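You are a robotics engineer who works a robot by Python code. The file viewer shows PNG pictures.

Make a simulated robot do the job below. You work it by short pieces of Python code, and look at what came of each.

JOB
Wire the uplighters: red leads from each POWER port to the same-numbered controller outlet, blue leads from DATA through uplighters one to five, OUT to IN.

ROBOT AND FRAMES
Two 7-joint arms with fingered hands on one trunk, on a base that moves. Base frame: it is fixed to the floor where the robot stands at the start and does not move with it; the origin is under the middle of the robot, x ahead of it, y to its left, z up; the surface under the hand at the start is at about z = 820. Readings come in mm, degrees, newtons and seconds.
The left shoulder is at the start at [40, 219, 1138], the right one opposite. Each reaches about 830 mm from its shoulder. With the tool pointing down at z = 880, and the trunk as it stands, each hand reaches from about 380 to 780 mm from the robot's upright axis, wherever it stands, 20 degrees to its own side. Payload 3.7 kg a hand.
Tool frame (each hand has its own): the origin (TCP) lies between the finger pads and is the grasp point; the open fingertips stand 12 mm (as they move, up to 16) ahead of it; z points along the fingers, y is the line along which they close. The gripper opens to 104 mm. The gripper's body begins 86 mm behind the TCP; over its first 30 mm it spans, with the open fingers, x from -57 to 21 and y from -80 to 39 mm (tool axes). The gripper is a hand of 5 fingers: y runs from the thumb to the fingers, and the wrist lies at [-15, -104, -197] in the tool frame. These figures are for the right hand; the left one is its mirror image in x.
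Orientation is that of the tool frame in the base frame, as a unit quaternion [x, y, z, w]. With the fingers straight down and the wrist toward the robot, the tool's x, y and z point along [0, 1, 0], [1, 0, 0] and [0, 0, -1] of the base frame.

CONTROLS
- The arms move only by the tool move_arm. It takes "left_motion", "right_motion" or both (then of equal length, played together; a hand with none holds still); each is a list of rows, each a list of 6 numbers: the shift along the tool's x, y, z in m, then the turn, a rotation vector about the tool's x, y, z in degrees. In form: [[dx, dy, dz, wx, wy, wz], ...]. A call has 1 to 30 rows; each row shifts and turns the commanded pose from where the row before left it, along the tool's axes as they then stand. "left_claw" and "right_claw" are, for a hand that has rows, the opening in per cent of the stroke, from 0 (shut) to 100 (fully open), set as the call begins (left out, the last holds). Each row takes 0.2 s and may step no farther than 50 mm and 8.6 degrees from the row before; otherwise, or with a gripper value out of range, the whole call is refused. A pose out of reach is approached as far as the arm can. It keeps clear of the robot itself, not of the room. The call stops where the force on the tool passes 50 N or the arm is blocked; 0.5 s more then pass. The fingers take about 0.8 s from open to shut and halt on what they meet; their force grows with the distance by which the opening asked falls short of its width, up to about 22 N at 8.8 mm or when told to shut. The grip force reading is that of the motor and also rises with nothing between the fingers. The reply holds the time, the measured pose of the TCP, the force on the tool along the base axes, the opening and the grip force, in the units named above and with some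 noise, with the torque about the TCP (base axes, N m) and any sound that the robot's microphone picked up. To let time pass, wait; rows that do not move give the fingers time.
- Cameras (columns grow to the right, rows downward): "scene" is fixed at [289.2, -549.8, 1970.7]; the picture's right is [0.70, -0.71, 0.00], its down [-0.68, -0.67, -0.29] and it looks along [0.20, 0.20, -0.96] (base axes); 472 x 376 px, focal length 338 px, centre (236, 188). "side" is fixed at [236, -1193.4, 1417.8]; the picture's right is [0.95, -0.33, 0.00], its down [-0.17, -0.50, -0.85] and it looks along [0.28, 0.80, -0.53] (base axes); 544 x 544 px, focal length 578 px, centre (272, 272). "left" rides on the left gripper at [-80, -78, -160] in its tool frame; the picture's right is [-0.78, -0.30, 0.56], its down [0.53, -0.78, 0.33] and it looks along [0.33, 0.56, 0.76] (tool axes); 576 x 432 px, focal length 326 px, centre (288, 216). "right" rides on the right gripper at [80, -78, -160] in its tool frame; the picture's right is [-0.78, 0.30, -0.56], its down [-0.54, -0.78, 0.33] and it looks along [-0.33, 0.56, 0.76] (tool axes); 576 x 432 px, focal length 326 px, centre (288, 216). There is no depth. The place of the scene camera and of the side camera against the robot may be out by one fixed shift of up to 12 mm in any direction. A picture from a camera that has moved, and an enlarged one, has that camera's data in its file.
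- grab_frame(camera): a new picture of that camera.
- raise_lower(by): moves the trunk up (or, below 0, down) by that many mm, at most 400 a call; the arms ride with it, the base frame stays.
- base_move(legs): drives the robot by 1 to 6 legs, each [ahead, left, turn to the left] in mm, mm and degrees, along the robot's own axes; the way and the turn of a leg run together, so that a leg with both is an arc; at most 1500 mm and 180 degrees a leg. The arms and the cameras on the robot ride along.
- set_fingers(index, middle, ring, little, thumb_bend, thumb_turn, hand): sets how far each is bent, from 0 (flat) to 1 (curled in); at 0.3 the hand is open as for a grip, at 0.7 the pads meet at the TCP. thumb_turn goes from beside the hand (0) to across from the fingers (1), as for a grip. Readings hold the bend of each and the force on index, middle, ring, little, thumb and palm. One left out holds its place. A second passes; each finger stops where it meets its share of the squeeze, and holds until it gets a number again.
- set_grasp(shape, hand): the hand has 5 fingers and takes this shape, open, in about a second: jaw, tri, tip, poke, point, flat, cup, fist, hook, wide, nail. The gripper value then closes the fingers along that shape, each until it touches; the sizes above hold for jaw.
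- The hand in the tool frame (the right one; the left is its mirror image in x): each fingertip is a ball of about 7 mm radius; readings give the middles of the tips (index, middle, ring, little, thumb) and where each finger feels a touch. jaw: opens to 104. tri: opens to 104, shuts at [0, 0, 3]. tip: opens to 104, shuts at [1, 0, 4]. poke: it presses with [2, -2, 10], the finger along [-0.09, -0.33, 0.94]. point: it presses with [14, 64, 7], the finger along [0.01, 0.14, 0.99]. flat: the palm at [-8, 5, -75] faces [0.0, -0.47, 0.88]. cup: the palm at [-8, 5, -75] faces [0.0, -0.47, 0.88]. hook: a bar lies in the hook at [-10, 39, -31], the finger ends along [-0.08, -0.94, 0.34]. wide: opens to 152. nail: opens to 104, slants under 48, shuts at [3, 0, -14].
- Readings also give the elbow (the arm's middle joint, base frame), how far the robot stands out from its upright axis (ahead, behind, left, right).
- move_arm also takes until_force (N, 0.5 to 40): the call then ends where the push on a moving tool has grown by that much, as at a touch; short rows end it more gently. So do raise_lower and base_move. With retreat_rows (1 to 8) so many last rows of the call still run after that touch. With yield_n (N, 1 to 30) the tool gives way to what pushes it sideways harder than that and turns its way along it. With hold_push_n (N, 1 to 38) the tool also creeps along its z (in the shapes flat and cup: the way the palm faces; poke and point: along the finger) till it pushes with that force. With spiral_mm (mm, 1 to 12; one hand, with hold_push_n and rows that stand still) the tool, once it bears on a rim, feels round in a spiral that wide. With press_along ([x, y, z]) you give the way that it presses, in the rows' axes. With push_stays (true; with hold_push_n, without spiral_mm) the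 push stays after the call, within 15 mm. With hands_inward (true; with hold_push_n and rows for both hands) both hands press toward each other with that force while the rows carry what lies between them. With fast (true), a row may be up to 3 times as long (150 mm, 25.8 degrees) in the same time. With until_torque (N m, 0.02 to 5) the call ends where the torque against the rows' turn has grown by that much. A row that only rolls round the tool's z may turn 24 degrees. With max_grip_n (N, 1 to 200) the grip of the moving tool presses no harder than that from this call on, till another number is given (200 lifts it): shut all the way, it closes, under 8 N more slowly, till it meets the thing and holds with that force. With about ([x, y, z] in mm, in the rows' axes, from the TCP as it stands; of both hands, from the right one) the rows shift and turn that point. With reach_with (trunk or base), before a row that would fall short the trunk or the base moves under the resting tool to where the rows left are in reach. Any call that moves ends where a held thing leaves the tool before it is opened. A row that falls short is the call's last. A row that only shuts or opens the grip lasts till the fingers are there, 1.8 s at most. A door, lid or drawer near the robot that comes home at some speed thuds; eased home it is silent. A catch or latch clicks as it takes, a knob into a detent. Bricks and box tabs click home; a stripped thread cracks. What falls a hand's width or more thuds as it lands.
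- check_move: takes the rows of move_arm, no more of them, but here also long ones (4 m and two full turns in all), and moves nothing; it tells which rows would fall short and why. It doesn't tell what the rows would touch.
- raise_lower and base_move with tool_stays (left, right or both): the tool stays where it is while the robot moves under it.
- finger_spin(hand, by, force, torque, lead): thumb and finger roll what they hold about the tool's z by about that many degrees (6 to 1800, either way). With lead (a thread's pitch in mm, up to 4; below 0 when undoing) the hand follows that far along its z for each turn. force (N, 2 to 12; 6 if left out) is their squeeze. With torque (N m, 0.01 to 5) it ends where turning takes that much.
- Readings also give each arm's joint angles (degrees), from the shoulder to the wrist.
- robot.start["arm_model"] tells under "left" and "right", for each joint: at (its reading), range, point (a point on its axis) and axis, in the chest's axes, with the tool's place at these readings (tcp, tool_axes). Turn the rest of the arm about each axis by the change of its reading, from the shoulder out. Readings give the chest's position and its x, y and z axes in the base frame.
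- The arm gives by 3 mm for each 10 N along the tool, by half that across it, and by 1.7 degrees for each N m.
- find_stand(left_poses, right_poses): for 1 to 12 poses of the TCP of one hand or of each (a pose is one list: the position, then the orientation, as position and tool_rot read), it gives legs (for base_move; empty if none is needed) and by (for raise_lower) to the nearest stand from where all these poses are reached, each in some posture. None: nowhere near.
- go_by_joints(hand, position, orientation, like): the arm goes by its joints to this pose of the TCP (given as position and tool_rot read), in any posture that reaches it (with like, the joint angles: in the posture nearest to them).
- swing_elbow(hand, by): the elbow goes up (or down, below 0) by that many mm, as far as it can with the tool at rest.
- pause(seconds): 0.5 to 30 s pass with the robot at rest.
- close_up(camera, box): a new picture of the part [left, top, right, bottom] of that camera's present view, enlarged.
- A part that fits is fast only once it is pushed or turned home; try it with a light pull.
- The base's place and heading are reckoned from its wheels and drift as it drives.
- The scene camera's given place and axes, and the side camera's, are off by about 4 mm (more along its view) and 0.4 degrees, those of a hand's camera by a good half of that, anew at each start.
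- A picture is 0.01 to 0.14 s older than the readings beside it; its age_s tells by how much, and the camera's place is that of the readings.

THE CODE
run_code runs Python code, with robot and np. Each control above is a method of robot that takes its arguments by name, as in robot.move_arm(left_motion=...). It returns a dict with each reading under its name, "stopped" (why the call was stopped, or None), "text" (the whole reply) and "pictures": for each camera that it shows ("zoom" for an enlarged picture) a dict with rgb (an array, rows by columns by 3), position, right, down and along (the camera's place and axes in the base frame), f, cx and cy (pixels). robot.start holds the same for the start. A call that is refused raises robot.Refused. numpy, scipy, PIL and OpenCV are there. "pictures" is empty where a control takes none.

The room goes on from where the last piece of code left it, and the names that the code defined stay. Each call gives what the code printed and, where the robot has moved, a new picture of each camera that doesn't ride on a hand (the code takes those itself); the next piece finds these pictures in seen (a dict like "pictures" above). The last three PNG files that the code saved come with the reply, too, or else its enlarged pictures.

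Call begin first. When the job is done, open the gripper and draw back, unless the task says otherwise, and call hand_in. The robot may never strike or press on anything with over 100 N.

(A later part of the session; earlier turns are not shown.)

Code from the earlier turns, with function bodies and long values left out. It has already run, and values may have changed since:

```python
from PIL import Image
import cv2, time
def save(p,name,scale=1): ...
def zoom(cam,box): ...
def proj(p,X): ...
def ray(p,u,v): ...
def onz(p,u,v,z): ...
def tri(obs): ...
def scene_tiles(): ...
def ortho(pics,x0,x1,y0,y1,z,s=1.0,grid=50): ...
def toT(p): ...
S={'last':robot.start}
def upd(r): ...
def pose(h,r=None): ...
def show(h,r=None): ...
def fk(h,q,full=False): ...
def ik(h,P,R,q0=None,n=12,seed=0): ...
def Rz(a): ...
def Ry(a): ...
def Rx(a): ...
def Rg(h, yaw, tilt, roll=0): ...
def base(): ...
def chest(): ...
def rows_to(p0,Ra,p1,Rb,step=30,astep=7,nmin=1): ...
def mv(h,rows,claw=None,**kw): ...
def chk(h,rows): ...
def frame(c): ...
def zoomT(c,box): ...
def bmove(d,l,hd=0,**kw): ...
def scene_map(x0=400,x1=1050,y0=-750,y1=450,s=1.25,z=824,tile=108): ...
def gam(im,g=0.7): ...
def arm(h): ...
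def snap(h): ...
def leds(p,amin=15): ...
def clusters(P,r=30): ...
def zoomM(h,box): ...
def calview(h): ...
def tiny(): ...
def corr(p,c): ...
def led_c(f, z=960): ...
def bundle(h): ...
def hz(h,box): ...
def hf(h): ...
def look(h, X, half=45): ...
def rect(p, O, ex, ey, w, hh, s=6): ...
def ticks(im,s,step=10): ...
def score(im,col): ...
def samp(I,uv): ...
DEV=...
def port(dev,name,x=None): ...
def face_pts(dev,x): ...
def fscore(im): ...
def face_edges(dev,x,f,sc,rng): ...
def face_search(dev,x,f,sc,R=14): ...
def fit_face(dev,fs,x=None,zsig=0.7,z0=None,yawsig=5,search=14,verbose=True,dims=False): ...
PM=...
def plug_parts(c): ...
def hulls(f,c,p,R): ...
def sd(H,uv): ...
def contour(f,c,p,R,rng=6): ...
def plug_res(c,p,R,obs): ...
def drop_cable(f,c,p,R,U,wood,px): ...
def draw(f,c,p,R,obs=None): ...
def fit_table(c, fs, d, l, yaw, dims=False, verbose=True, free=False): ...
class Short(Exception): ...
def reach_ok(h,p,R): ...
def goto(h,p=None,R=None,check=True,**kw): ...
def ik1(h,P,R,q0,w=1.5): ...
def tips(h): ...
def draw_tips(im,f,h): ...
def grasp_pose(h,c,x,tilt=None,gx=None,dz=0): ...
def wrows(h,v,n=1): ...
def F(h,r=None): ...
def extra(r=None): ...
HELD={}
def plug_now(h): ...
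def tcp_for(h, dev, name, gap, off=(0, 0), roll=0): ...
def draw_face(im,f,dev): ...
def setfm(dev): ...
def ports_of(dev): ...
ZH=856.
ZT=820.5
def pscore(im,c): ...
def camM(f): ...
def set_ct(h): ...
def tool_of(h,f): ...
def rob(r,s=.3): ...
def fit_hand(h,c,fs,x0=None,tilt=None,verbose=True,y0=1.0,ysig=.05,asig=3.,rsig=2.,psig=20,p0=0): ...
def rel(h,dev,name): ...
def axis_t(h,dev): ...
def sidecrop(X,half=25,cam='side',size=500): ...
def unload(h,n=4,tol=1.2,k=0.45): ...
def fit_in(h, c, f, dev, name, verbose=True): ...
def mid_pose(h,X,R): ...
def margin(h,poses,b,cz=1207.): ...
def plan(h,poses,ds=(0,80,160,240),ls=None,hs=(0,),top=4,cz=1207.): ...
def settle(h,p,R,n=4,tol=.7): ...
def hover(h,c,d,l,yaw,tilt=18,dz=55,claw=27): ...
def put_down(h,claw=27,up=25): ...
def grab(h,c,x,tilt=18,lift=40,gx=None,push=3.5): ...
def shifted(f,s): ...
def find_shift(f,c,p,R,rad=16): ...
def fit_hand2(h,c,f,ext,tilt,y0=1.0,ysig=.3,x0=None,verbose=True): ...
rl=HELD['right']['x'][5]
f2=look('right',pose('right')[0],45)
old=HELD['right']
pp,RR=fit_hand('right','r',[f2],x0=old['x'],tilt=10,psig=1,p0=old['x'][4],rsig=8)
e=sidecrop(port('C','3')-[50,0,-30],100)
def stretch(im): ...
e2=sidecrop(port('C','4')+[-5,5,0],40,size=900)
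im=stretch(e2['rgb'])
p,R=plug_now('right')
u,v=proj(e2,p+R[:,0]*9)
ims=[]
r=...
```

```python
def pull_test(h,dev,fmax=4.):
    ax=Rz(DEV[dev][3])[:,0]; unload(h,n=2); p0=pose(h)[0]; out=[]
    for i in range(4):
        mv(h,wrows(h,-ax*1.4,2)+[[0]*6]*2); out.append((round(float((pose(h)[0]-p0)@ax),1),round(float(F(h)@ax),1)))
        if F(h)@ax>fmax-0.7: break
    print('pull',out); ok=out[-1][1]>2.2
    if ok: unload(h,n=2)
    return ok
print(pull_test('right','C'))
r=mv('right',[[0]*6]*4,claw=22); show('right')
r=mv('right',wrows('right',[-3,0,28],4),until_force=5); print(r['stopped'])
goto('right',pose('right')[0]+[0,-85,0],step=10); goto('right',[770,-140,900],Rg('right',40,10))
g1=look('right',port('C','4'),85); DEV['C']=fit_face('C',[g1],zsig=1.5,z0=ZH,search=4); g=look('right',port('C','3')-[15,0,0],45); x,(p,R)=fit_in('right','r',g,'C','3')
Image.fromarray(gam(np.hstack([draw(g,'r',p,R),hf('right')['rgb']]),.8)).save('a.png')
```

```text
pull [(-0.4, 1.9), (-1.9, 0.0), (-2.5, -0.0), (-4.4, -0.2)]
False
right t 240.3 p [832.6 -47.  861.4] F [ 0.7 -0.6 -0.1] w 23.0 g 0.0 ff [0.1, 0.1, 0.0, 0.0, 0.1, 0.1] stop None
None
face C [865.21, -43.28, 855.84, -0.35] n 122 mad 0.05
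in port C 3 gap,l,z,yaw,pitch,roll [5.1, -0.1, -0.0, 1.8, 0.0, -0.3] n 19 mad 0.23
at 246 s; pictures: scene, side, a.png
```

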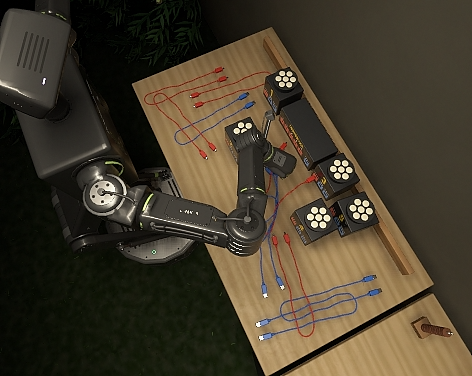

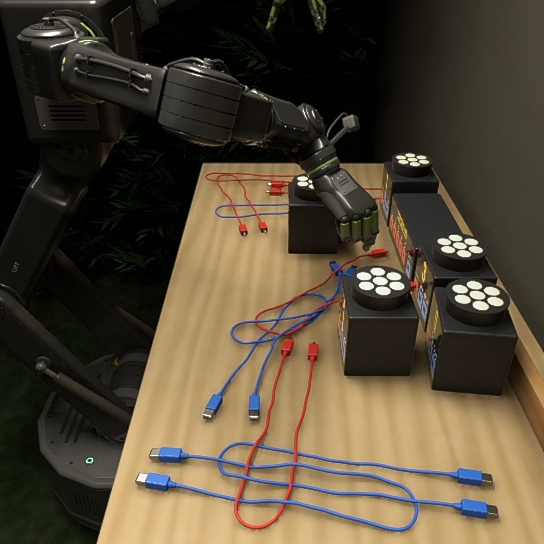

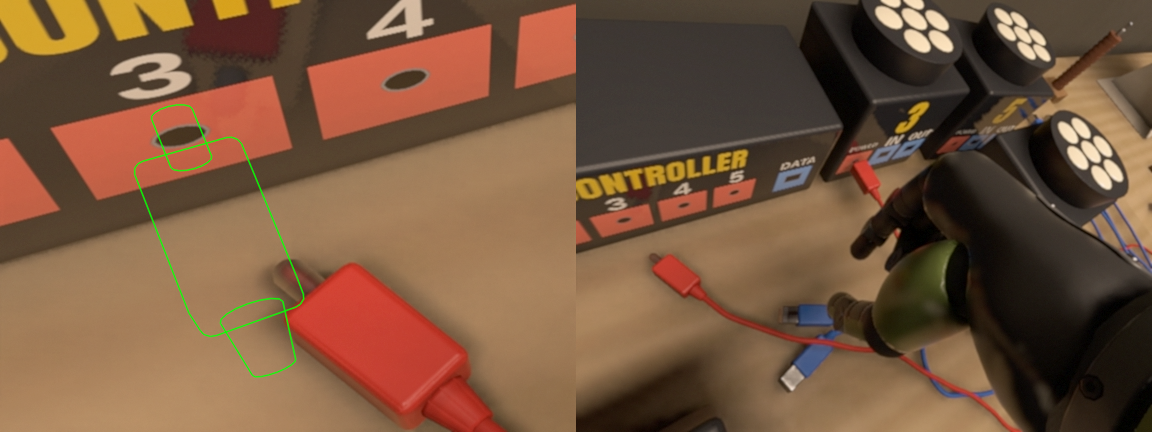

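```python
goto('right',[770,-215,900],Rg('right',20,18),claw=26)
g0=look('right',DEV['3'][:3],70); DEV['3']=fit_face('3',[g0],zsig=1,z0=ZH,search=8); g=look('right',port('3','P')-[15,0,0],45); x,(p,R)=fit_in('right','r',g,'3','P')
Rh=Rg('right',DEV['3'][3]+1,18); X=p-R[:,0]*37+[0,0,0.3]
goto('right',mid_pose('right',X+[-5,0,30],Rh)[0],Rh); print(settle('right',*mid_pose('right',X,Rh)))
r=mv('right',[[0]*6]*7,claw=0); show('right'); print(r['right_fingertips'],r['right_touch'])
Xp=port('3','P'); ims=[sidecrop(Xp+[0,0,4],20,size=256)['rgb']]
for i in range(11):
    r=mv('right',wrows('right',[2,0,0],2)+[[0]*6]*2); print(i,pose('right')[0],'F',F('right'),r['right_gripper_width'],r['right_grip_force'],extra())
    ims.append(sidecrop(Xp+[0,0,4],20,size=256)['rgb'])
    if F('right')[0]<-25 or r['stopped'] or np.abs(F('right')[1:]).max()>7 or r['right_gripper_width']>7: break
f7=look('right',pose('right')[0],45)
while len(ims)%6: ims.append(ims[0]*0)
Image.fromarray(gam(np.vstack([np.hstack(ims[i:i+6]) for i in range(0,len(ims),6)]))).save('a.png'); save(f7,'b.png')
```

```text
face 3 [863.4, -251.32, 856.16, -0.53] n 82 mad 0.07
in port 3 P gap,l,z,yaw,pitch,roll [4.3, -0.2, 0.0, 2.1, -1.0, 0.7] n 69 mad 0.09
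[-0.3  0.1 -0.8]
right t 254.3 p [ 820.7 -218.8  859.9] F [-0.7 -0.9  0.4] w 0.0 g 4.8 ff [4.2, 0.0, 0.1, 0.0, 2.9, 0.0] stop None
[[2.1, 4.3, 4.8], [-8.0, -3.1, -51.0], [-24.7, -7.0, -57.7], [-35.9, -7.2, -63.8], [0.5, -10.2, 2.4]] [[2.0, -1.0, 7.3], None, None, None, [0.8, -5.5, 7.4]]
0 [ 821.5 -217.9  858.9] F [-3.4 -0.4  0.2] 0.0 5.1 []
1 [ 823.9 -219.1  860.9] F [-4.5  0.3  2. ] 0.0 9.9 []
2 [ 823.4 -220.7  862.1] F [-7.1 -0.1  2.3] 0.0 12.4 []
3 [ 822.4 -220.8  861.4] F [-12.2  -0.5   2.5] 0.0 5.4 []
4 [ 822.6 -220.7  861.3] F [-15.4  -0.8   2.5] 0.0 5.5 []
5 [ 823.  -221.   861.1] F [-21.   -0.7   3. ] 0.0 4.9 []
6 [ 824.9 -220.4  860.7] F [-23.9  -0.1   2.9] 0.0 4.7 []
7 [ 824.6 -220.7  859.9] F [-26.   -0.7   3.2] 0.0 4.9 []
at 262 s; pictures: scene, side, a.png, b.png
```

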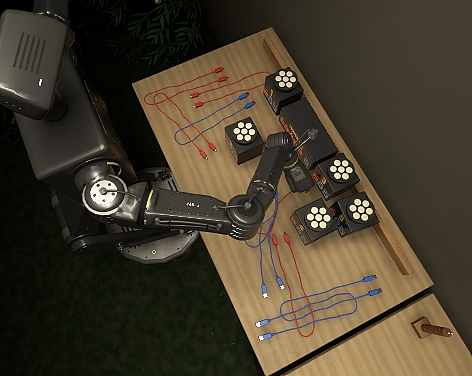

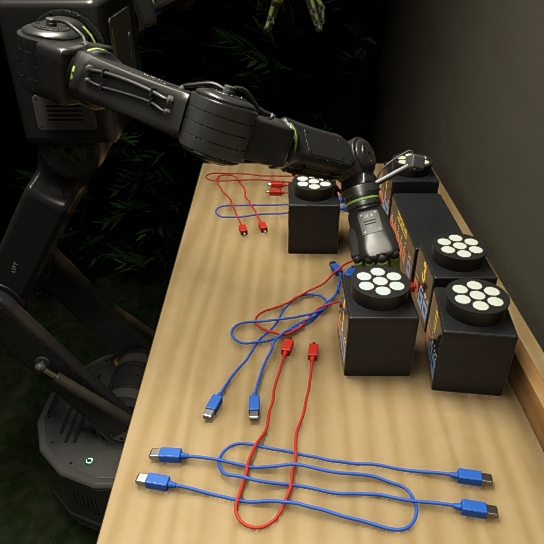

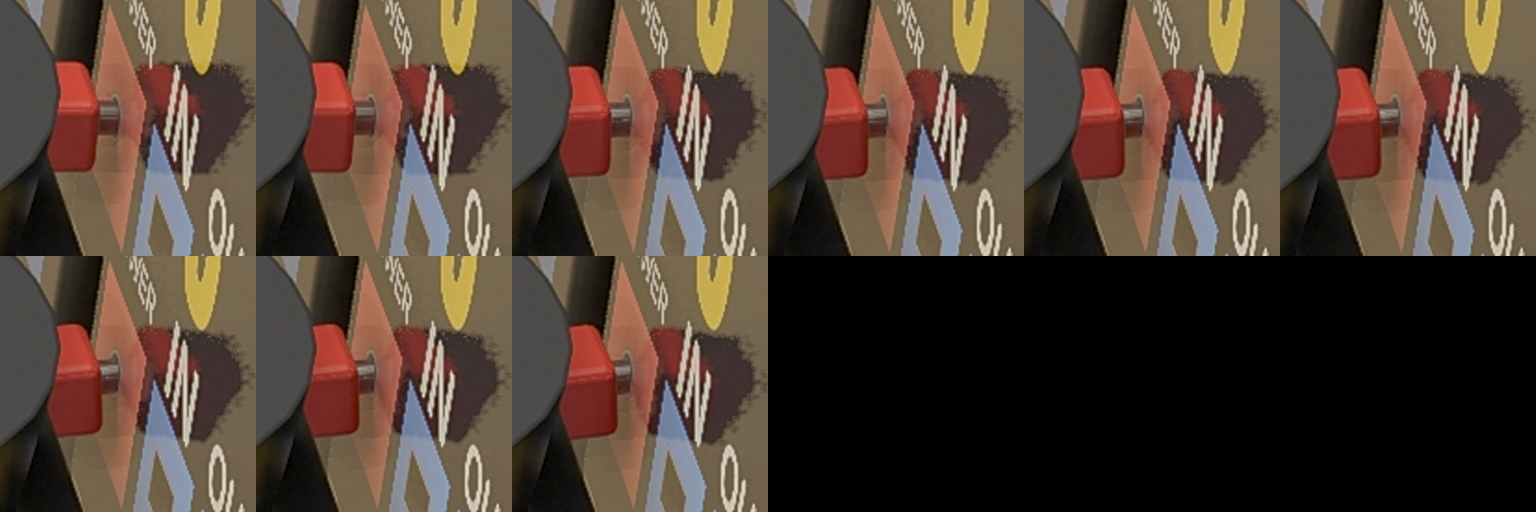

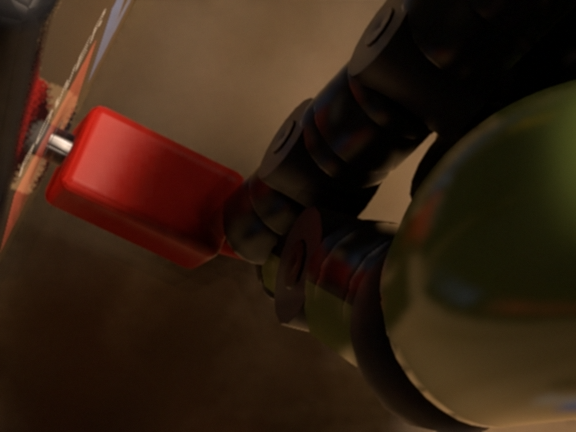

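```python
print(unload('right',n=5)); r=mv('right',[[0]*6]*5,claw=26)
r=mv('right',wrows('right',[-10,0,35],4)); goto('right',[770,-215,900],Rg('right',20,18))
g0=look('right',DEV['3'][:3],70); DEV['3']=fit_face('3',[g0],zsig=1,z0=ZH,search=4); g=look('right',port('3','P')-[15,0,0],45); x,(p,R)=fit_in('right','r',g,'3','P')
goto('right',[770,-140,900],Rg('right',40,10))
f=look('right',[815,-62,826],60); im0=ticks(rect(f,[815,-62,830],[0,-1,0],[1,0,0],108,108,4),4)
x,(pp,RR)=fit_table('r',[f],815,-62,28)
Image.fromarray(gam(np.hstack([g['rgb'],im0,draw(f,'r',pp,RR)]),.8)).save('a.png')
```

```text
[-0.4  0.9  0.2]
face 3 [864.92, -250.03, 855.85, -0.53] n 82 mad 0.07
in port 3 P gap,l,z,yaw,pitch,roll [1.9, 0.1, -0.0, -0.4, 0.2, -1.4] n 66 mad 0.16
plug r [827.77, -60.5, 26.03, 0.05, 0.0, 0.0] n 125 mad 0.09
at 276 s; pictures: scene, side, a.png
```

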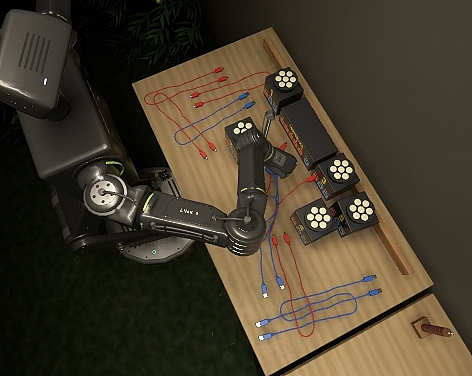

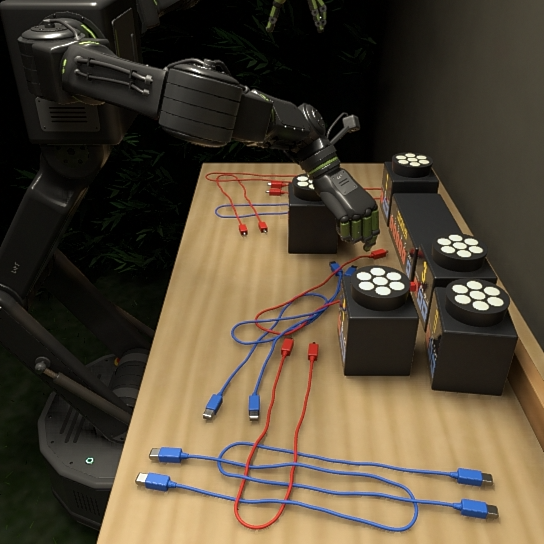

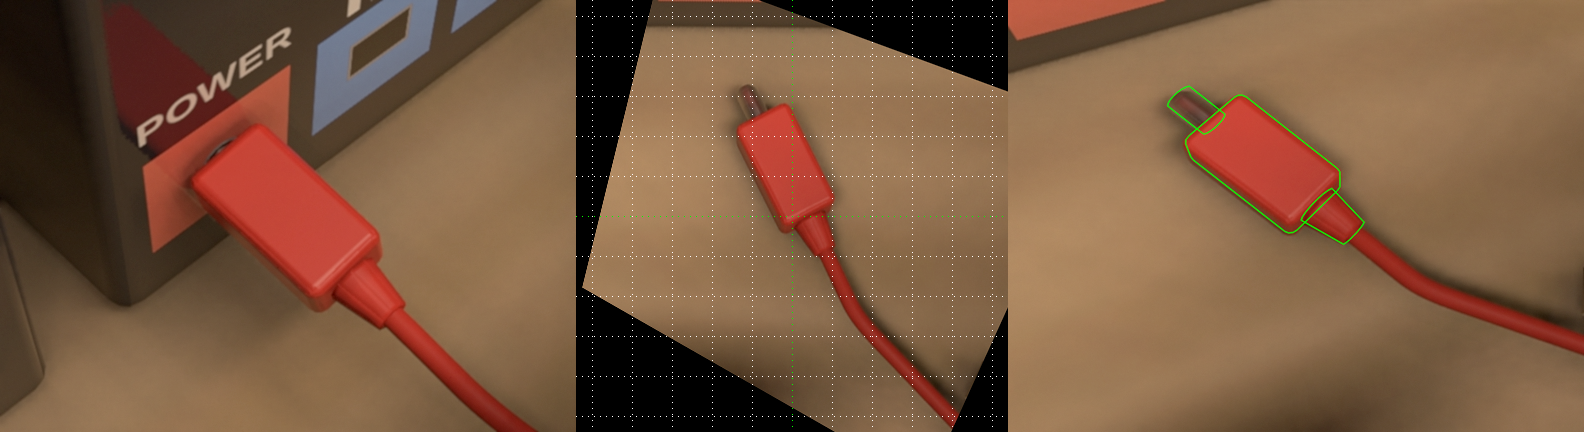

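```python
a=sidecrop(Xp+[0,0,4],20,size=500); b=sidecrop(Xp+[-10,0,4],30,'scene',size=500)
Image.fromarray(gam(np.hstack([cv2.resize(ims[0],(500,500)),cv2.resize(ims[8],(500,500)),a['rgb']]))).save('a.png'); save(b,'b.png')
```

```text
at 276 s; pictures: a.png, b.png
```

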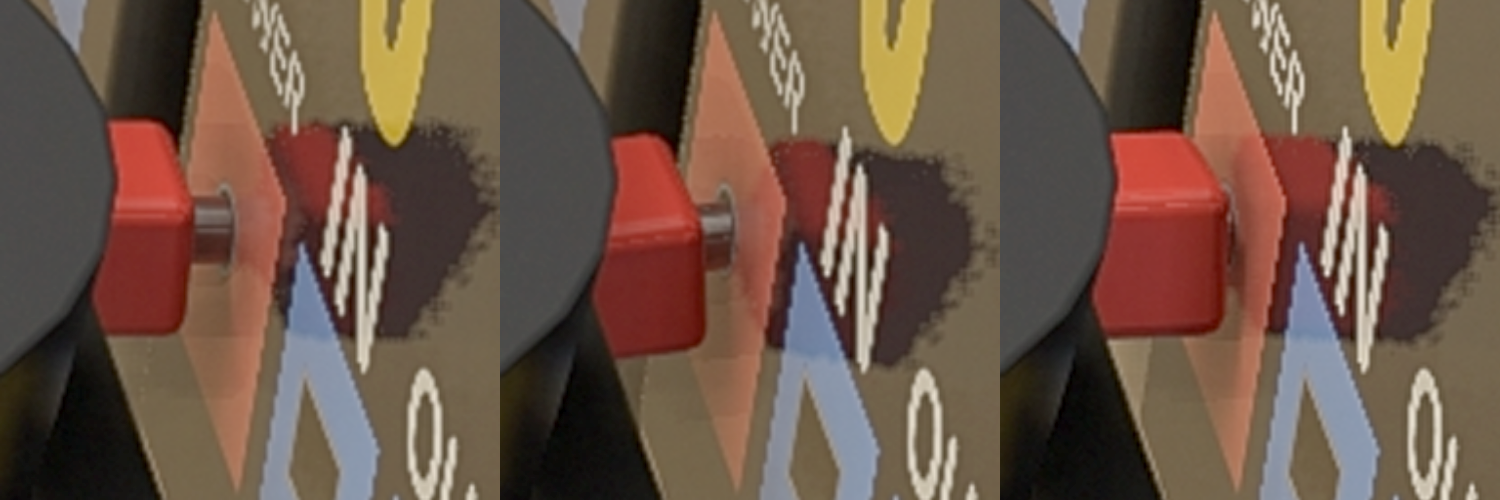

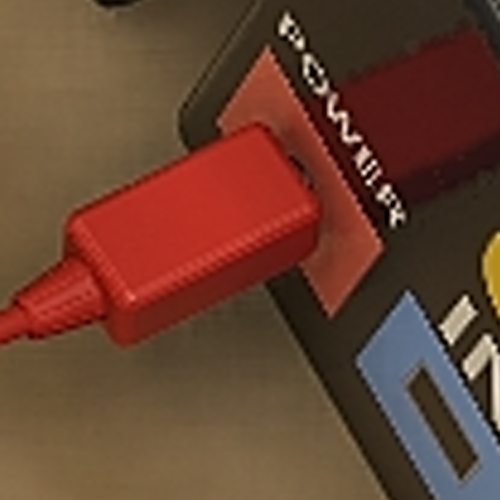

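```python
def regrip(h,dev,name,c,gap,tilt=18,gx=18,dz=0.5,claw=24):
    Rh=Rg(h,DEV[dev][3],tilt); Rp=Rz(DEV[dev][3]); X=port(dev,name)+Rp@np.array([-gap-gx,0,dz])
    goto(h,mid_pose(h,X+Rp@[-6,0,30],Rh)[0],Rh,claw=claw); e=settle(h,*mid_pose(h,X,Rh))
    r=mv(h,[[0]*6]*8,claw=0); print('regrip',e,r[h+'_gripper_width'],r[h+'_grip_force'],r[h+'_touch'])
def feed(h,dev,step,fmax,n,k=.35,cb=None,verbose=True):
    Rp=Rz(DEV[dev][3]); log=[]; f=Rp.T@F(h); p0=pose(h)[0]
    for i in range(n):
        lat=np.clip(f[1:]*k,-1.5,1.5); s=step if np.abs(f[1:]).max()<1.5 else step*0.3
        r=mv(h,wrows(h,Rp@np.r_[s,lat],1)+[[0]*6]*3); f=Rp.T@F(h); dp=Rp.T@(pose(h)[0]-p0); log.append(np.r_[dp,f])
        if verbose: print(i,'dp',dp,'F',f,'w',r[h+'_gripper_width'],r[h+'_grip_force'],extra())
        if cb: cb()
        if -f[0]*np.sign(step)>fmax or r['stopped']: break
    return np.array(log)
def sheet(ims,n=6,name='a.png'):
    ims=list(ims)
    while len(ims)%n: ims.append(ims[0]*0)
    Image.fromarray(gam(np.vstack([np.hstack(ims[i:i+n]) for i in range(0,len(ims),n)]))).save(name)
goto('right',[790,-215,900],Rg('right',10,18))
regrip('right','3','P','r',1.5); print(unload('right',tol=.8))
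ims=[]; cb=lambda: ims.append(sidecrop(Xp+[0,0,4],20,size=200)['rgb']); cb()
log=feed('right','3',-1.0,7,12,cb=cb); sheet(ims,8)
```

```text
goto short right [0.9 2.9 0. ] 0.4 []
regrip [-0.1 -0.7  0.4] 10.5 21.8 [[0.1, 9.2, 3.9], None, None, None, [0.3, -7.3, 1.4]]
[-2.   0.5  0.8]
0 dp [-0.1  0.1  0.1] F [0.  0.1 0.2] w 10.4 22.6 []
1 dp [-0.5  0.3  0. ] F [ 2.5 -0.4  0.3] w 10.4 21.7 []
2 dp [-0.8 -1.7  0.5] F [ 4.   0.1 -0.2] w 10.8 22.1 []
3 dp [-1.4 -1.5  0.3] F [ 6.4  0.6 -0.2] w 10.8 21.9 []
4 dp [-2.  -0.8 -0.7] F [ 7.8 -0.1  0. ] w 10.8 22.2 []
at 292 s; pictures: scene, side, a.png
```

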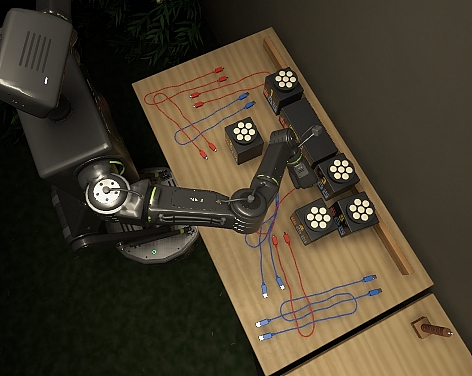

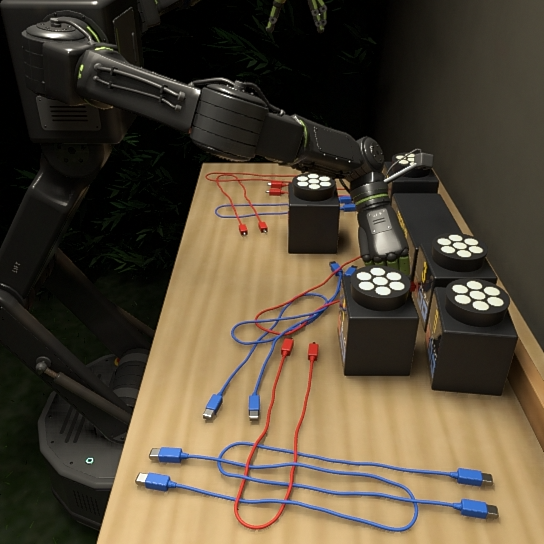

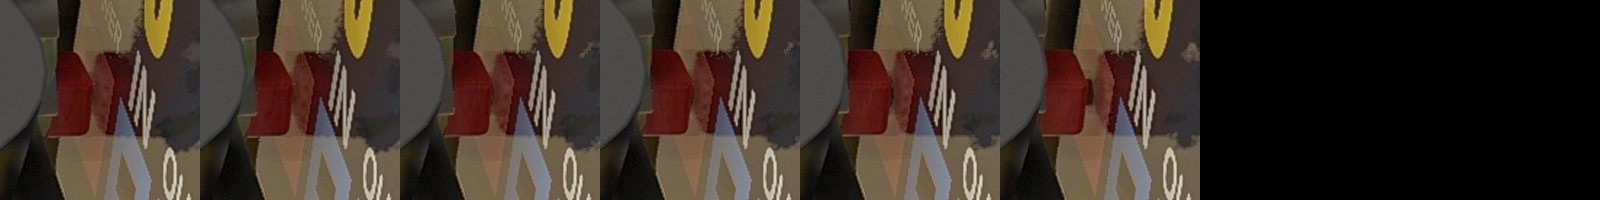

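```python
ims=[]; cb=lambda: ims.append(sidecrop(Xp+[0,0,4],14,size=200)['rgb']); cb()
log=feed('right','3',1.3,13.5,15,cb=cb); sheet(ims,8)
```

```text
0 dp [ 0.2 -0.2 -0.1] F [5.5 0.1 0.2] w 10.8 22.0 []
1 dp [ 1.  -1.   0.3] F [ 3.4 -0.4  0. ] w 10.7 22.4 []
2 dp [1.3 0.7 1.6] F [ 0.8 -0.1 -0.1] w 10.7 22.0 []
3 dp [1.8 0.6 1.6] F [-1.6 -1.1  0.4] w 10.7 22.2 []
4 dp [ 1.7 -1.5  0.9] F [-3.6 -1.5  0.1] w 10.4 21.9 []
5 dp [ 1.9 -1.8  0.8] F [-5.3 -0.9  0.1] w 10.5 21.8 []
6 dp [ 1.9 -1.9  0.7] F [-5.5 -0.5  0.2] w 10.9 22.4 []
7 dp [ 3.8 -0.5  1.5] F [-8.8 -0.5  0.8] w 10.5 22.4 []
8 dp [ 5.1 -1.3  1.2] F [-9.1  0.   0.9] w 11.7 21.4 []
9 dp [ 5.4 -0.8  1.4] F [-10.6   0.3   0.2] w 11.8 21.7 []
10 dp [ 5.1 -1.9  2.1] F [-12.3   0.1  -0.2] w 11.8 22.0 []
11 dp [ 5.6 -2.   2.1] F [-15.3   0.6   0.6] w 11.1 22.0 []
at 303 s; pictures: scene, side, a.png
```

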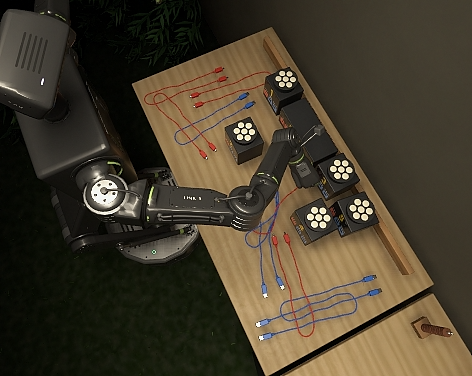

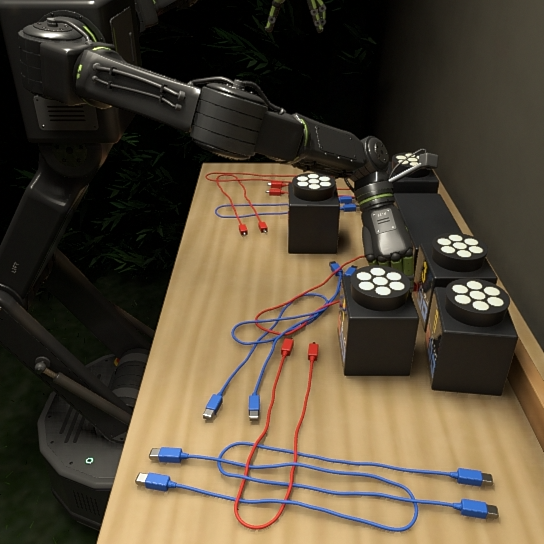

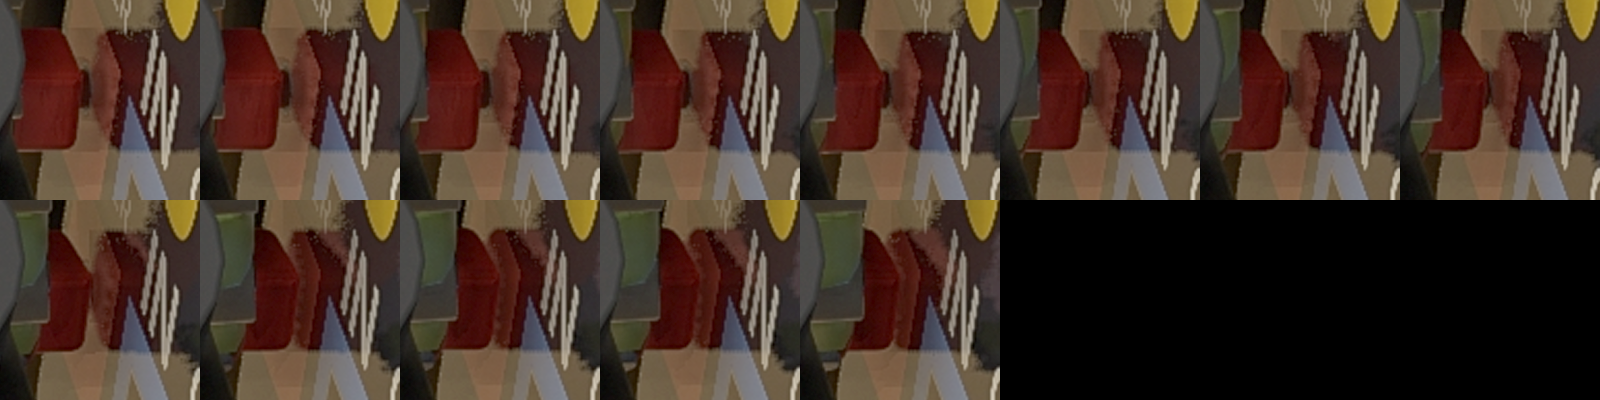

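```python
def release(h,dev,claw=22,back=6,up=32):
    unload(h,n=4,tol=1.6); r=mv(h,[[0]*6]*4,claw=claw)
    r=mv(h,wrows(h,Rz(DEV[dev][3])@[-back,0,up],4),until_force=6); HELD.pop(h,None)
    if r['stopped']: print('release lift stopped',F(h))
def inspect(h,dev,name,c,zoomhalf=70,center=None):
    g0=look(h,DEV[dev][:3] if center is None else center,zoomhalf); DEV[dev]=fit_face(dev,[g0],zsig=1,z0=ZH,search=6)
    g=look(h,port(dev,name)-Rz(DEV[dev][3])[:,0]*15,45); x,(p,R)=fit_in(h,c,g,dev,name); return x,g
release('right','3'); goto('right',[770,-215,900],Rg('right',20,18)); x,g=inspect('right','3','P','r'); a=sidecrop(Xp+[0,0,4],20,size=432)
def grab(h,c,x,tilt=18,lift=40,gx=None,push=3.):
    p,R=grasp_pose(h,c,x,tilt,gx,dz=16); goto(h,p,R)
    f=look(h,[x[0],x[1],826],45); x2,(pp,RR)=fit_table(c,[f],*x[:3])
    if np.hypot(*(x2[:2]-x[:2]))>6 or abs(x2[2]-x[2])>6: 
        Image.fromarray(draw(f,c,pp,RR)).save('a.png'); raise Exception('fits disagree')
    x=x2; p,R=grasp_pose(h,c,x,tilt,gx,dz=6); e=settle(h,p,R,n=2,tol=1.0)
    r=mv(h,wrows(h,[0,0,-9],9),until_force=2.5); r=mv(h,[[0]*6]*2)
    for i in range(4):
        fz=F(h)[2]
        if 0.6<fz<1.8: break
        r=mv(h,wrows(h,[0,0,np.clip((fz-1.2)*0.5,-0.8,1.5)])+[[0]*6]*2)
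    mid=pose(h)[0]+pose(h)[1]@[0,0,3.6]; print('F',F(h).round(1),'mid',mid,'err',(pose(h)[0]-p)[:2])
    if mid[2]>ZT+12: raise Exception('fingers stand high')
    r=mv(h,[[0]*6]*10,claw=0); w=r[h+'_gripper_width']; g=r[h+'_grip_force']; S['zg']=(pose(h)[0]+pose(h)[1]@[0,0,3.6])[2]
    f1=look(h,pose(h)[0],45); S['f1']=f1
    r=mv(h,wrows(h,[0,0,lift],max(2,int(lift/8)))); print('zg',S['zg'].round(1),'width',w,r[h+'_gripper_width'],'grip',g,r[h+'_grip_force'],extra())
    f2=look(h,pose(h)[0],45); fit_hand(h,c,[f1],tilt=tilt,psig=.5); p,R=fit_hand(h,c,[f2],tilt=tilt,psig=3,rsig=5)
    return np.hstack([draw(f,c,pp,RR),draw(f2,c,p,R)])
goto('right',[780,-130,900],Rg('right',26,10),claw=26)
x,im=hover('right','r',827.8,-60.5,26,tilt=10,dz=40)
im2=grab('right','r',x,tilt=10,lift=30)
Image.fromarray(gam(np.vstack([np.hstack([g['rgb'],cv2.resize(a['rgb'],(576,432))]),im2]),.8)).save('a.png')
```

```text
face 3 [863.69, -250.13, 856.24, -0.54] n 82 mad 0.07
in port 3 P gap,l,z,yaw,pitch,roll [0.5, -0.0, 0.0, -0.8, 0.1, 0.2] n 80 mad 0.12
goto short right [-1.9  2.7 -2. ] 0.5 []
plug r [833.97, -57.24, 24.13, 0.04, 0.0, 0.0] n 151 mad 0.18
plug r [833.59, -48.06, -8.76, 0.07, 0.0, 0.0] n 191 mad 0.22
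Traceback (most recent call last):
  File "code54", line 30, in <module>
    im2=grab('right','r',x,tilt=10,lift=30)
  File "code54", line 14, in grab
    Image.fromarray(draw(f,c,pp,RR)).save('a.png'); raise Exception('fits disagree')
                                                    ^^^^^^^^^^^^^^^^^^^^^^^^^^^^^^^^
Exception: fits disagree
at 316 s; pictures: scene, side, a.png
```

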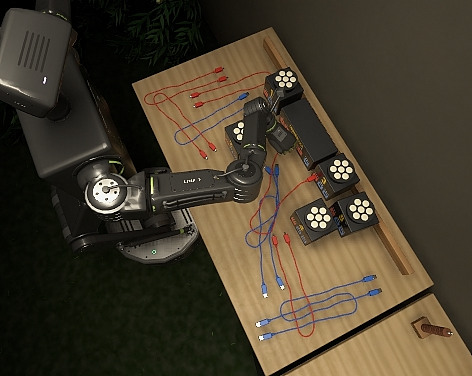

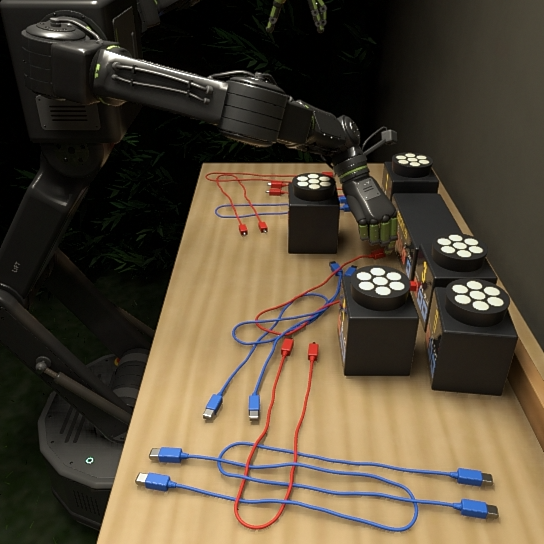

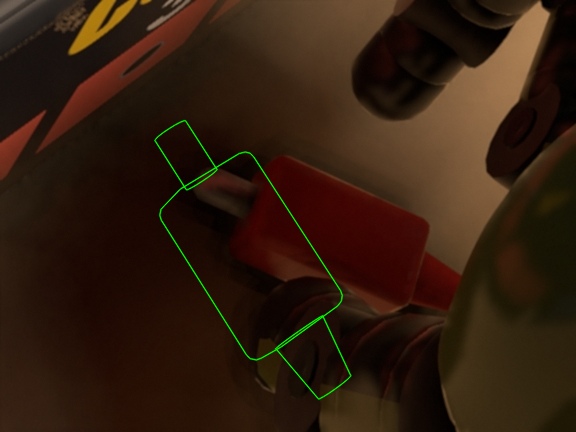

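```python
def table_pose(c,x): 
    R=Rz(x[2]); return np.array([x[0],x[1],ZT+PM[c]['H']/2-1.5])+R[:,0]*PM[c]['L']/2,R
x=np.array([827.77,-60.5,26.03]); f=look('right',[x[0],x[1],826],45)
def grab(h,c,x,tilt=18,lift=40,gx=None,refit=True):
    p,R=grasp_pose(h,c,x,tilt,gx,dz=16); goto(h,p,R)
    f=look(h,[x[0],x[1],826],45)
    if refit:
        x2,(pp,RR)=fit_table(c,[f],*x[:3])
        if np.hypot(*(x2[:2]-x[:2]))>6 or abs(x2[2]-x[2])>6: 
            Image.fromarray(np.hstack([draw(f,c,pp,RR),draw(f,c,*table_pose(c,x))])).save('a.png'); raise Exception('fits disagree')
        x=x2
    else: pp,RR=table_pose(c,x)
    p,R=grasp_pose(h,c,x,tilt,gx,dz=6); e=settle(h,p,R,n=2,tol=1.0)
    r=mv(h,wrows(h,[0,0,-9],9),until_force=2.5); r=mv(h,[[0]*6]*2)
    for i in range(4):
        fz=F(h)[2]
        if 0.6<fz<1.8: break
        r=mv(h,wrows(h,[0,0,np.clip((fz-1.2)*0.5,-0.8,1.5)])+[[0]*6]*2)
    mid=pose(h)[0]+pose(h)[1]@[0,0,3.6]; print('F',F(h).round(1),'mid',mid,'err',(pose(h)[0]-p)[:2])
    if mid[2]>ZT+12: raise Exception('fingers stand high')
    r=mv(h,[[0]*6]*10,claw=0); w=r[h+'_gripper_width']; g=r[h+'_grip_force']; S['zg']=(pose(h)[0]+pose(h)[1]@[0,0,3.6])[2]
    r=mv(h,wrows(h,[0,0,lift],max(2,int(lift/8)))); print('zg',S['zg'].round(1),'width',w,r[h+'_gripper_width'],'grip',g,r[h+'_grip_force'],extra())
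    f2=look(h,pose(h)[0],45); p,R=fit_hand(h,c,[f2],tilt=tilt,psig=3,rsig=5)
    return np.hstack([draw(f,c,pp,RR),draw(f2,c,p,R)])
Image.fromarray(gam(draw(f,'r',*table_pose('r',x)),.6)).save('a.png')
```

```text
at 316 s; pictures: a.png
```

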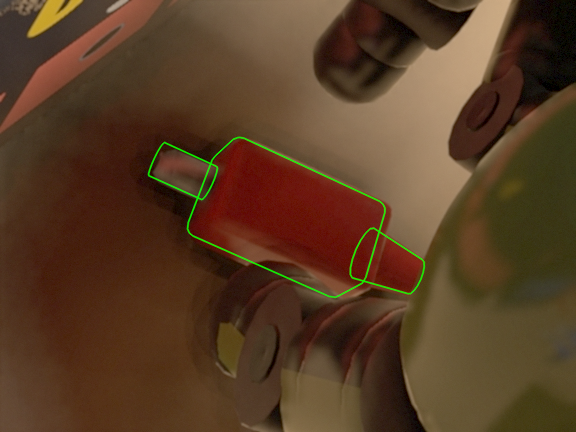

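```python
im2=grab('right','r',x,tilt=10,lift=40,refit=False)
goto('right',[790,-150,885],Rg('right',0,10)); show('right')
f2=look('right',pose('right')[0],45); fit_hand('right','r',[f2],tilt=10,psig=3,rsig=5)
e=sidecrop(plug_now('right')[0]-[10,0,0],40); im=fit_hand2('right','r',f2,[e],10)
Image.fromarray(gam(np.hstack([im2[:,576:],im]),.8)).save('a.png')
```

```text
F [ 0.  -0.4  1.4] mid [825.8 -61.2 828.8] err [1.9 1.2]
zg 828.1 width 11.8 11.8 grip 9.6 10.1 []
held [15.5, 1.0, -3.6, 1.5, -1.3, 9.6] n 218 mad 0.35
right t 328.9 p [ 789.  -149.4  884.2] F [-0.   0.6  1.2] w 11.9 g 10.6 ff [9.5, 0.0, 0.0, 0.0, 9.5, 0.0] stop None
held [15.7, 1.0, -2.9, 3.7, -2.1, 5.1] n 143 mad 0.15
held2 [16.0, 1.1, -2.8, 2.2, -6.2, 5.2, 1.2, 8.2] n 277 mad 0.18
at 329 s; pictures: scene, side, a.png
```

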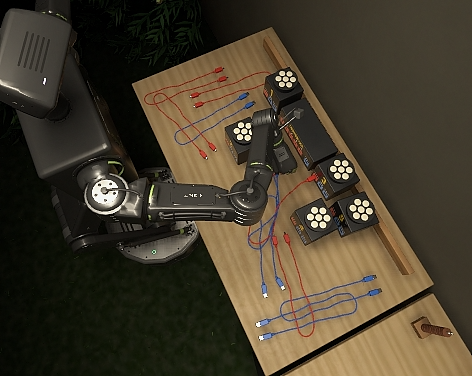

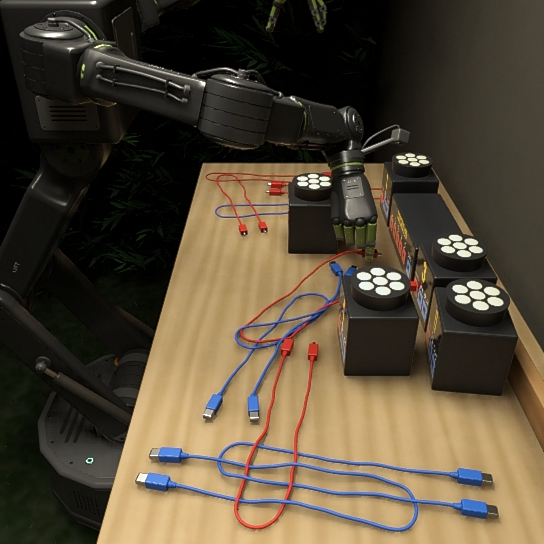

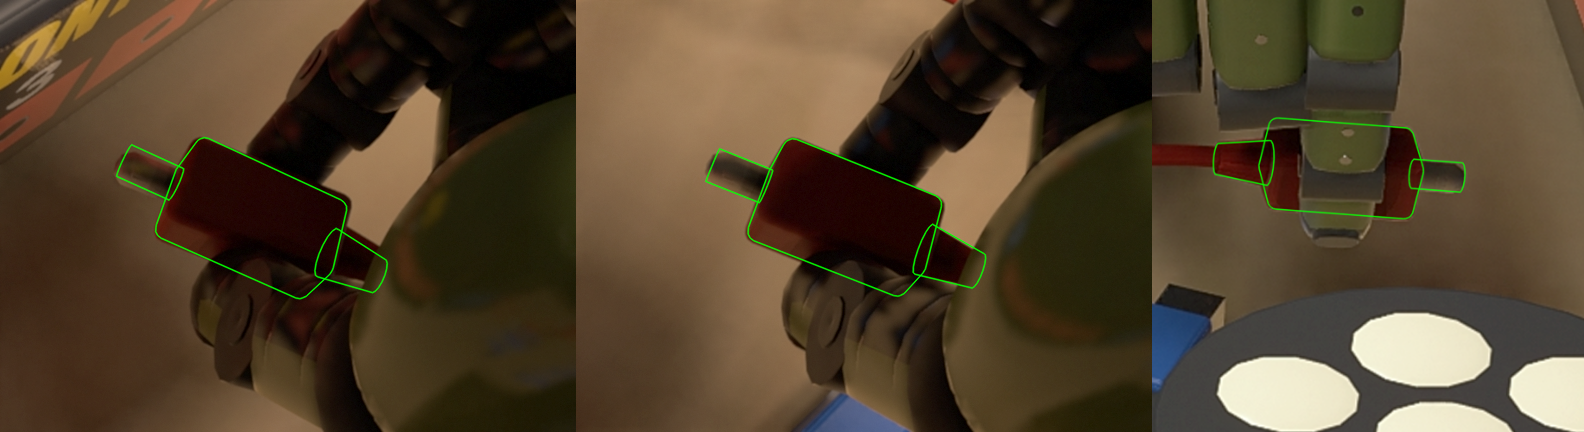

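```python
def feed(h,dev,step,fmax,n,k=.4,cb=None,verbose=True,hz_=0.,name=None,maxtravel=30):
    Rp=Rz(DEV[dev][3]); log=[]; f=Rp.T@F(h); p0=pose(h)[0]
    for i in range(n):
        e=f[1:]-np.array([0,-f[0]*hz_/25]); lat=np.clip(e*k,-1.5,1.5); s=step if np.abs(e).max()<1.3 else step*0.25
        r=mv(h,wrows(h,Rp@np.r_[s,lat],1)+[[0]*6]*3); f=Rp.T@F(h); dp=Rp.T@(pose(h)[0]-p0) if name is None else rel(h,dev,name); log.append(np.r_[dp,f])
        if verbose: print(i,dp,'F',f,'w',r[h+'_gripper_width'],r[h+'_grip_force'],extra() or '')
        if cb: cb()
        if -f[0]*np.sign(step)>fmax or r['stopped'] or abs((Rp.T@(pose(h)[0]-p0))[0])>maxtravel: break
    return np.array(log)
rl=HELD['right']['x'][5]*0.5
p,R=tcp_for('right','C','3',6,off=(0,-0.5),roll=rl); goto('right',p+[-10,-70,10],R)
r=goto('right',p,R,step=6,until_force=4); print(r['stopped']); print(settle('right',p,R))
ims=[]; cb=lambda: ims.append(stretch(sidecrop(port('C','3')+[-8,0,7],18,size=200)['rgb'])); cb()
log=feed('right','C',1.4,13,23,cb=cb,hz_=2,name='3'); sheet(ims,8)
```

```text
None
[-0.1  0.4 -0.2]
0 [-6.  -1.3 -0.1] F [ 0.  -0.2 -0.1] w 10.7 9.7 
1 [-4.8  0.6 -0.1] F [ 0.  -0.2 -0.3] w 10.7 9.5 
2 [-2.4  0.6  0.1] F [-0.9 -0.2 -0.4] w 11.8 9.7 
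3 [-0.8  0.   0. ] F [-3.3 -0.4  0.1] w 10.0 22.4 
4 [-0.8 -0.1 -0.1] F [-3.7 -0.7 -0.1] w 9.7 21.6 
5 [-1.4  0.3 -0.7] F [-5.9  0.  -0.1] w 9.7 21.9 
6 [-1.2 -0.9 -2. ] F [-9.1 -0.2 -0.1] w 9.9 21.8 
7 [ 0.4 -0.4 -1.1] F [-11.1  -0.4  -0.2] w 9.7 22.4 
8 [ 0.3 -1.3 -2.5] F [-14.5   0.1  -0.4] w 9.7 21.7
at 343 s; pictures: scene, side, a.png
```

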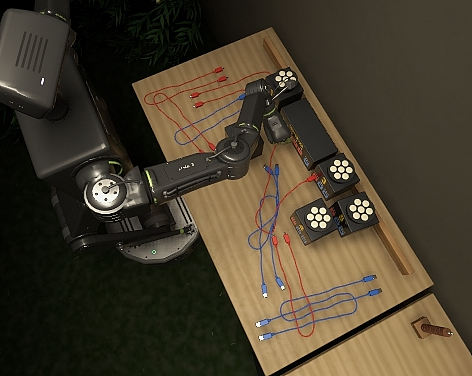

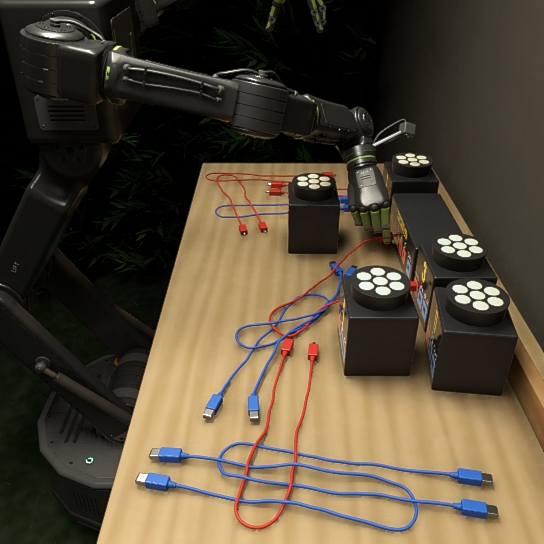

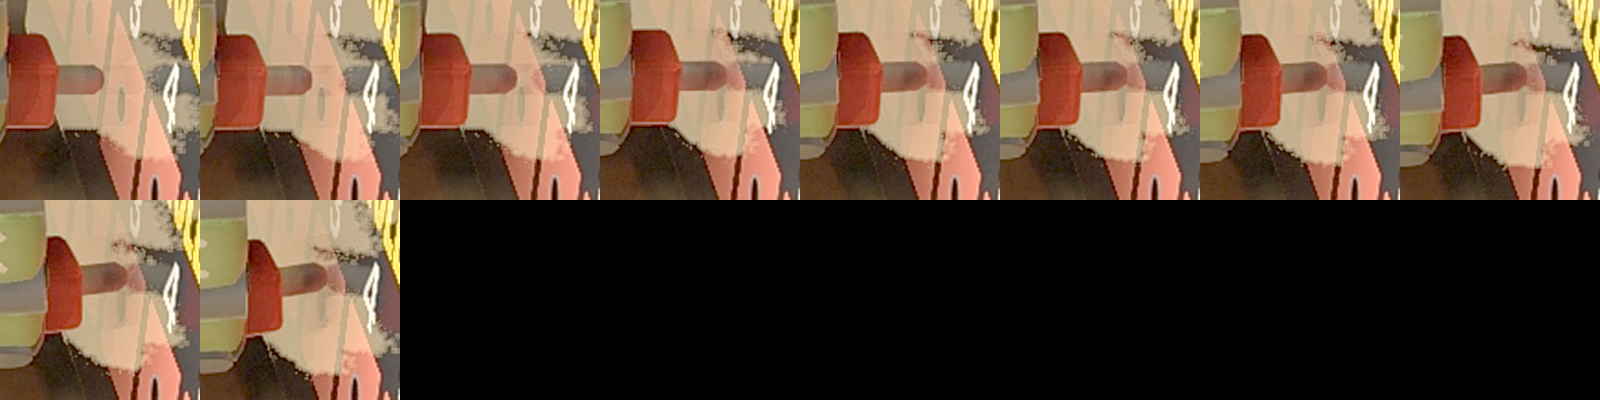

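```python
r=mv('right',wrows('right',[-16,0,0],4)); show('right')
goto('right',pose('right')[0]+[-5,-90,20],step=15); goto('right',[790,-150,885],Rg('right',0,10))
f2=look('right',pose('right')[0],45); fit_hand('right','r',[f2],tilt=10,psig=6,rsig=5)
e=sidecrop(plug_now('right')[0]-[10,0,0],40); im=fit_hand2('right','r',f2,[e],10)
Image.fromarray(gam(im,.7)).save('a.png')
```

```text
right t 343.8 p [831.  -44.7 861.3] F [ 0.4 -1.  -1.4] w 8.9 g 9.9 ff [8.5, 0.0, 0.0, 0.0, 8.4, 0.0] stop None
held [14.8, 1.0, -4.1, 2.7, -4.4, 5.2] n 150 mad 0.18
held2 [14.7, 1.2, -4.0, 4.1, -1.9, 0.5, 1.4, 9.9] n 289 mad 0.24
at 346 s; pictures: scene, side, a.png
```

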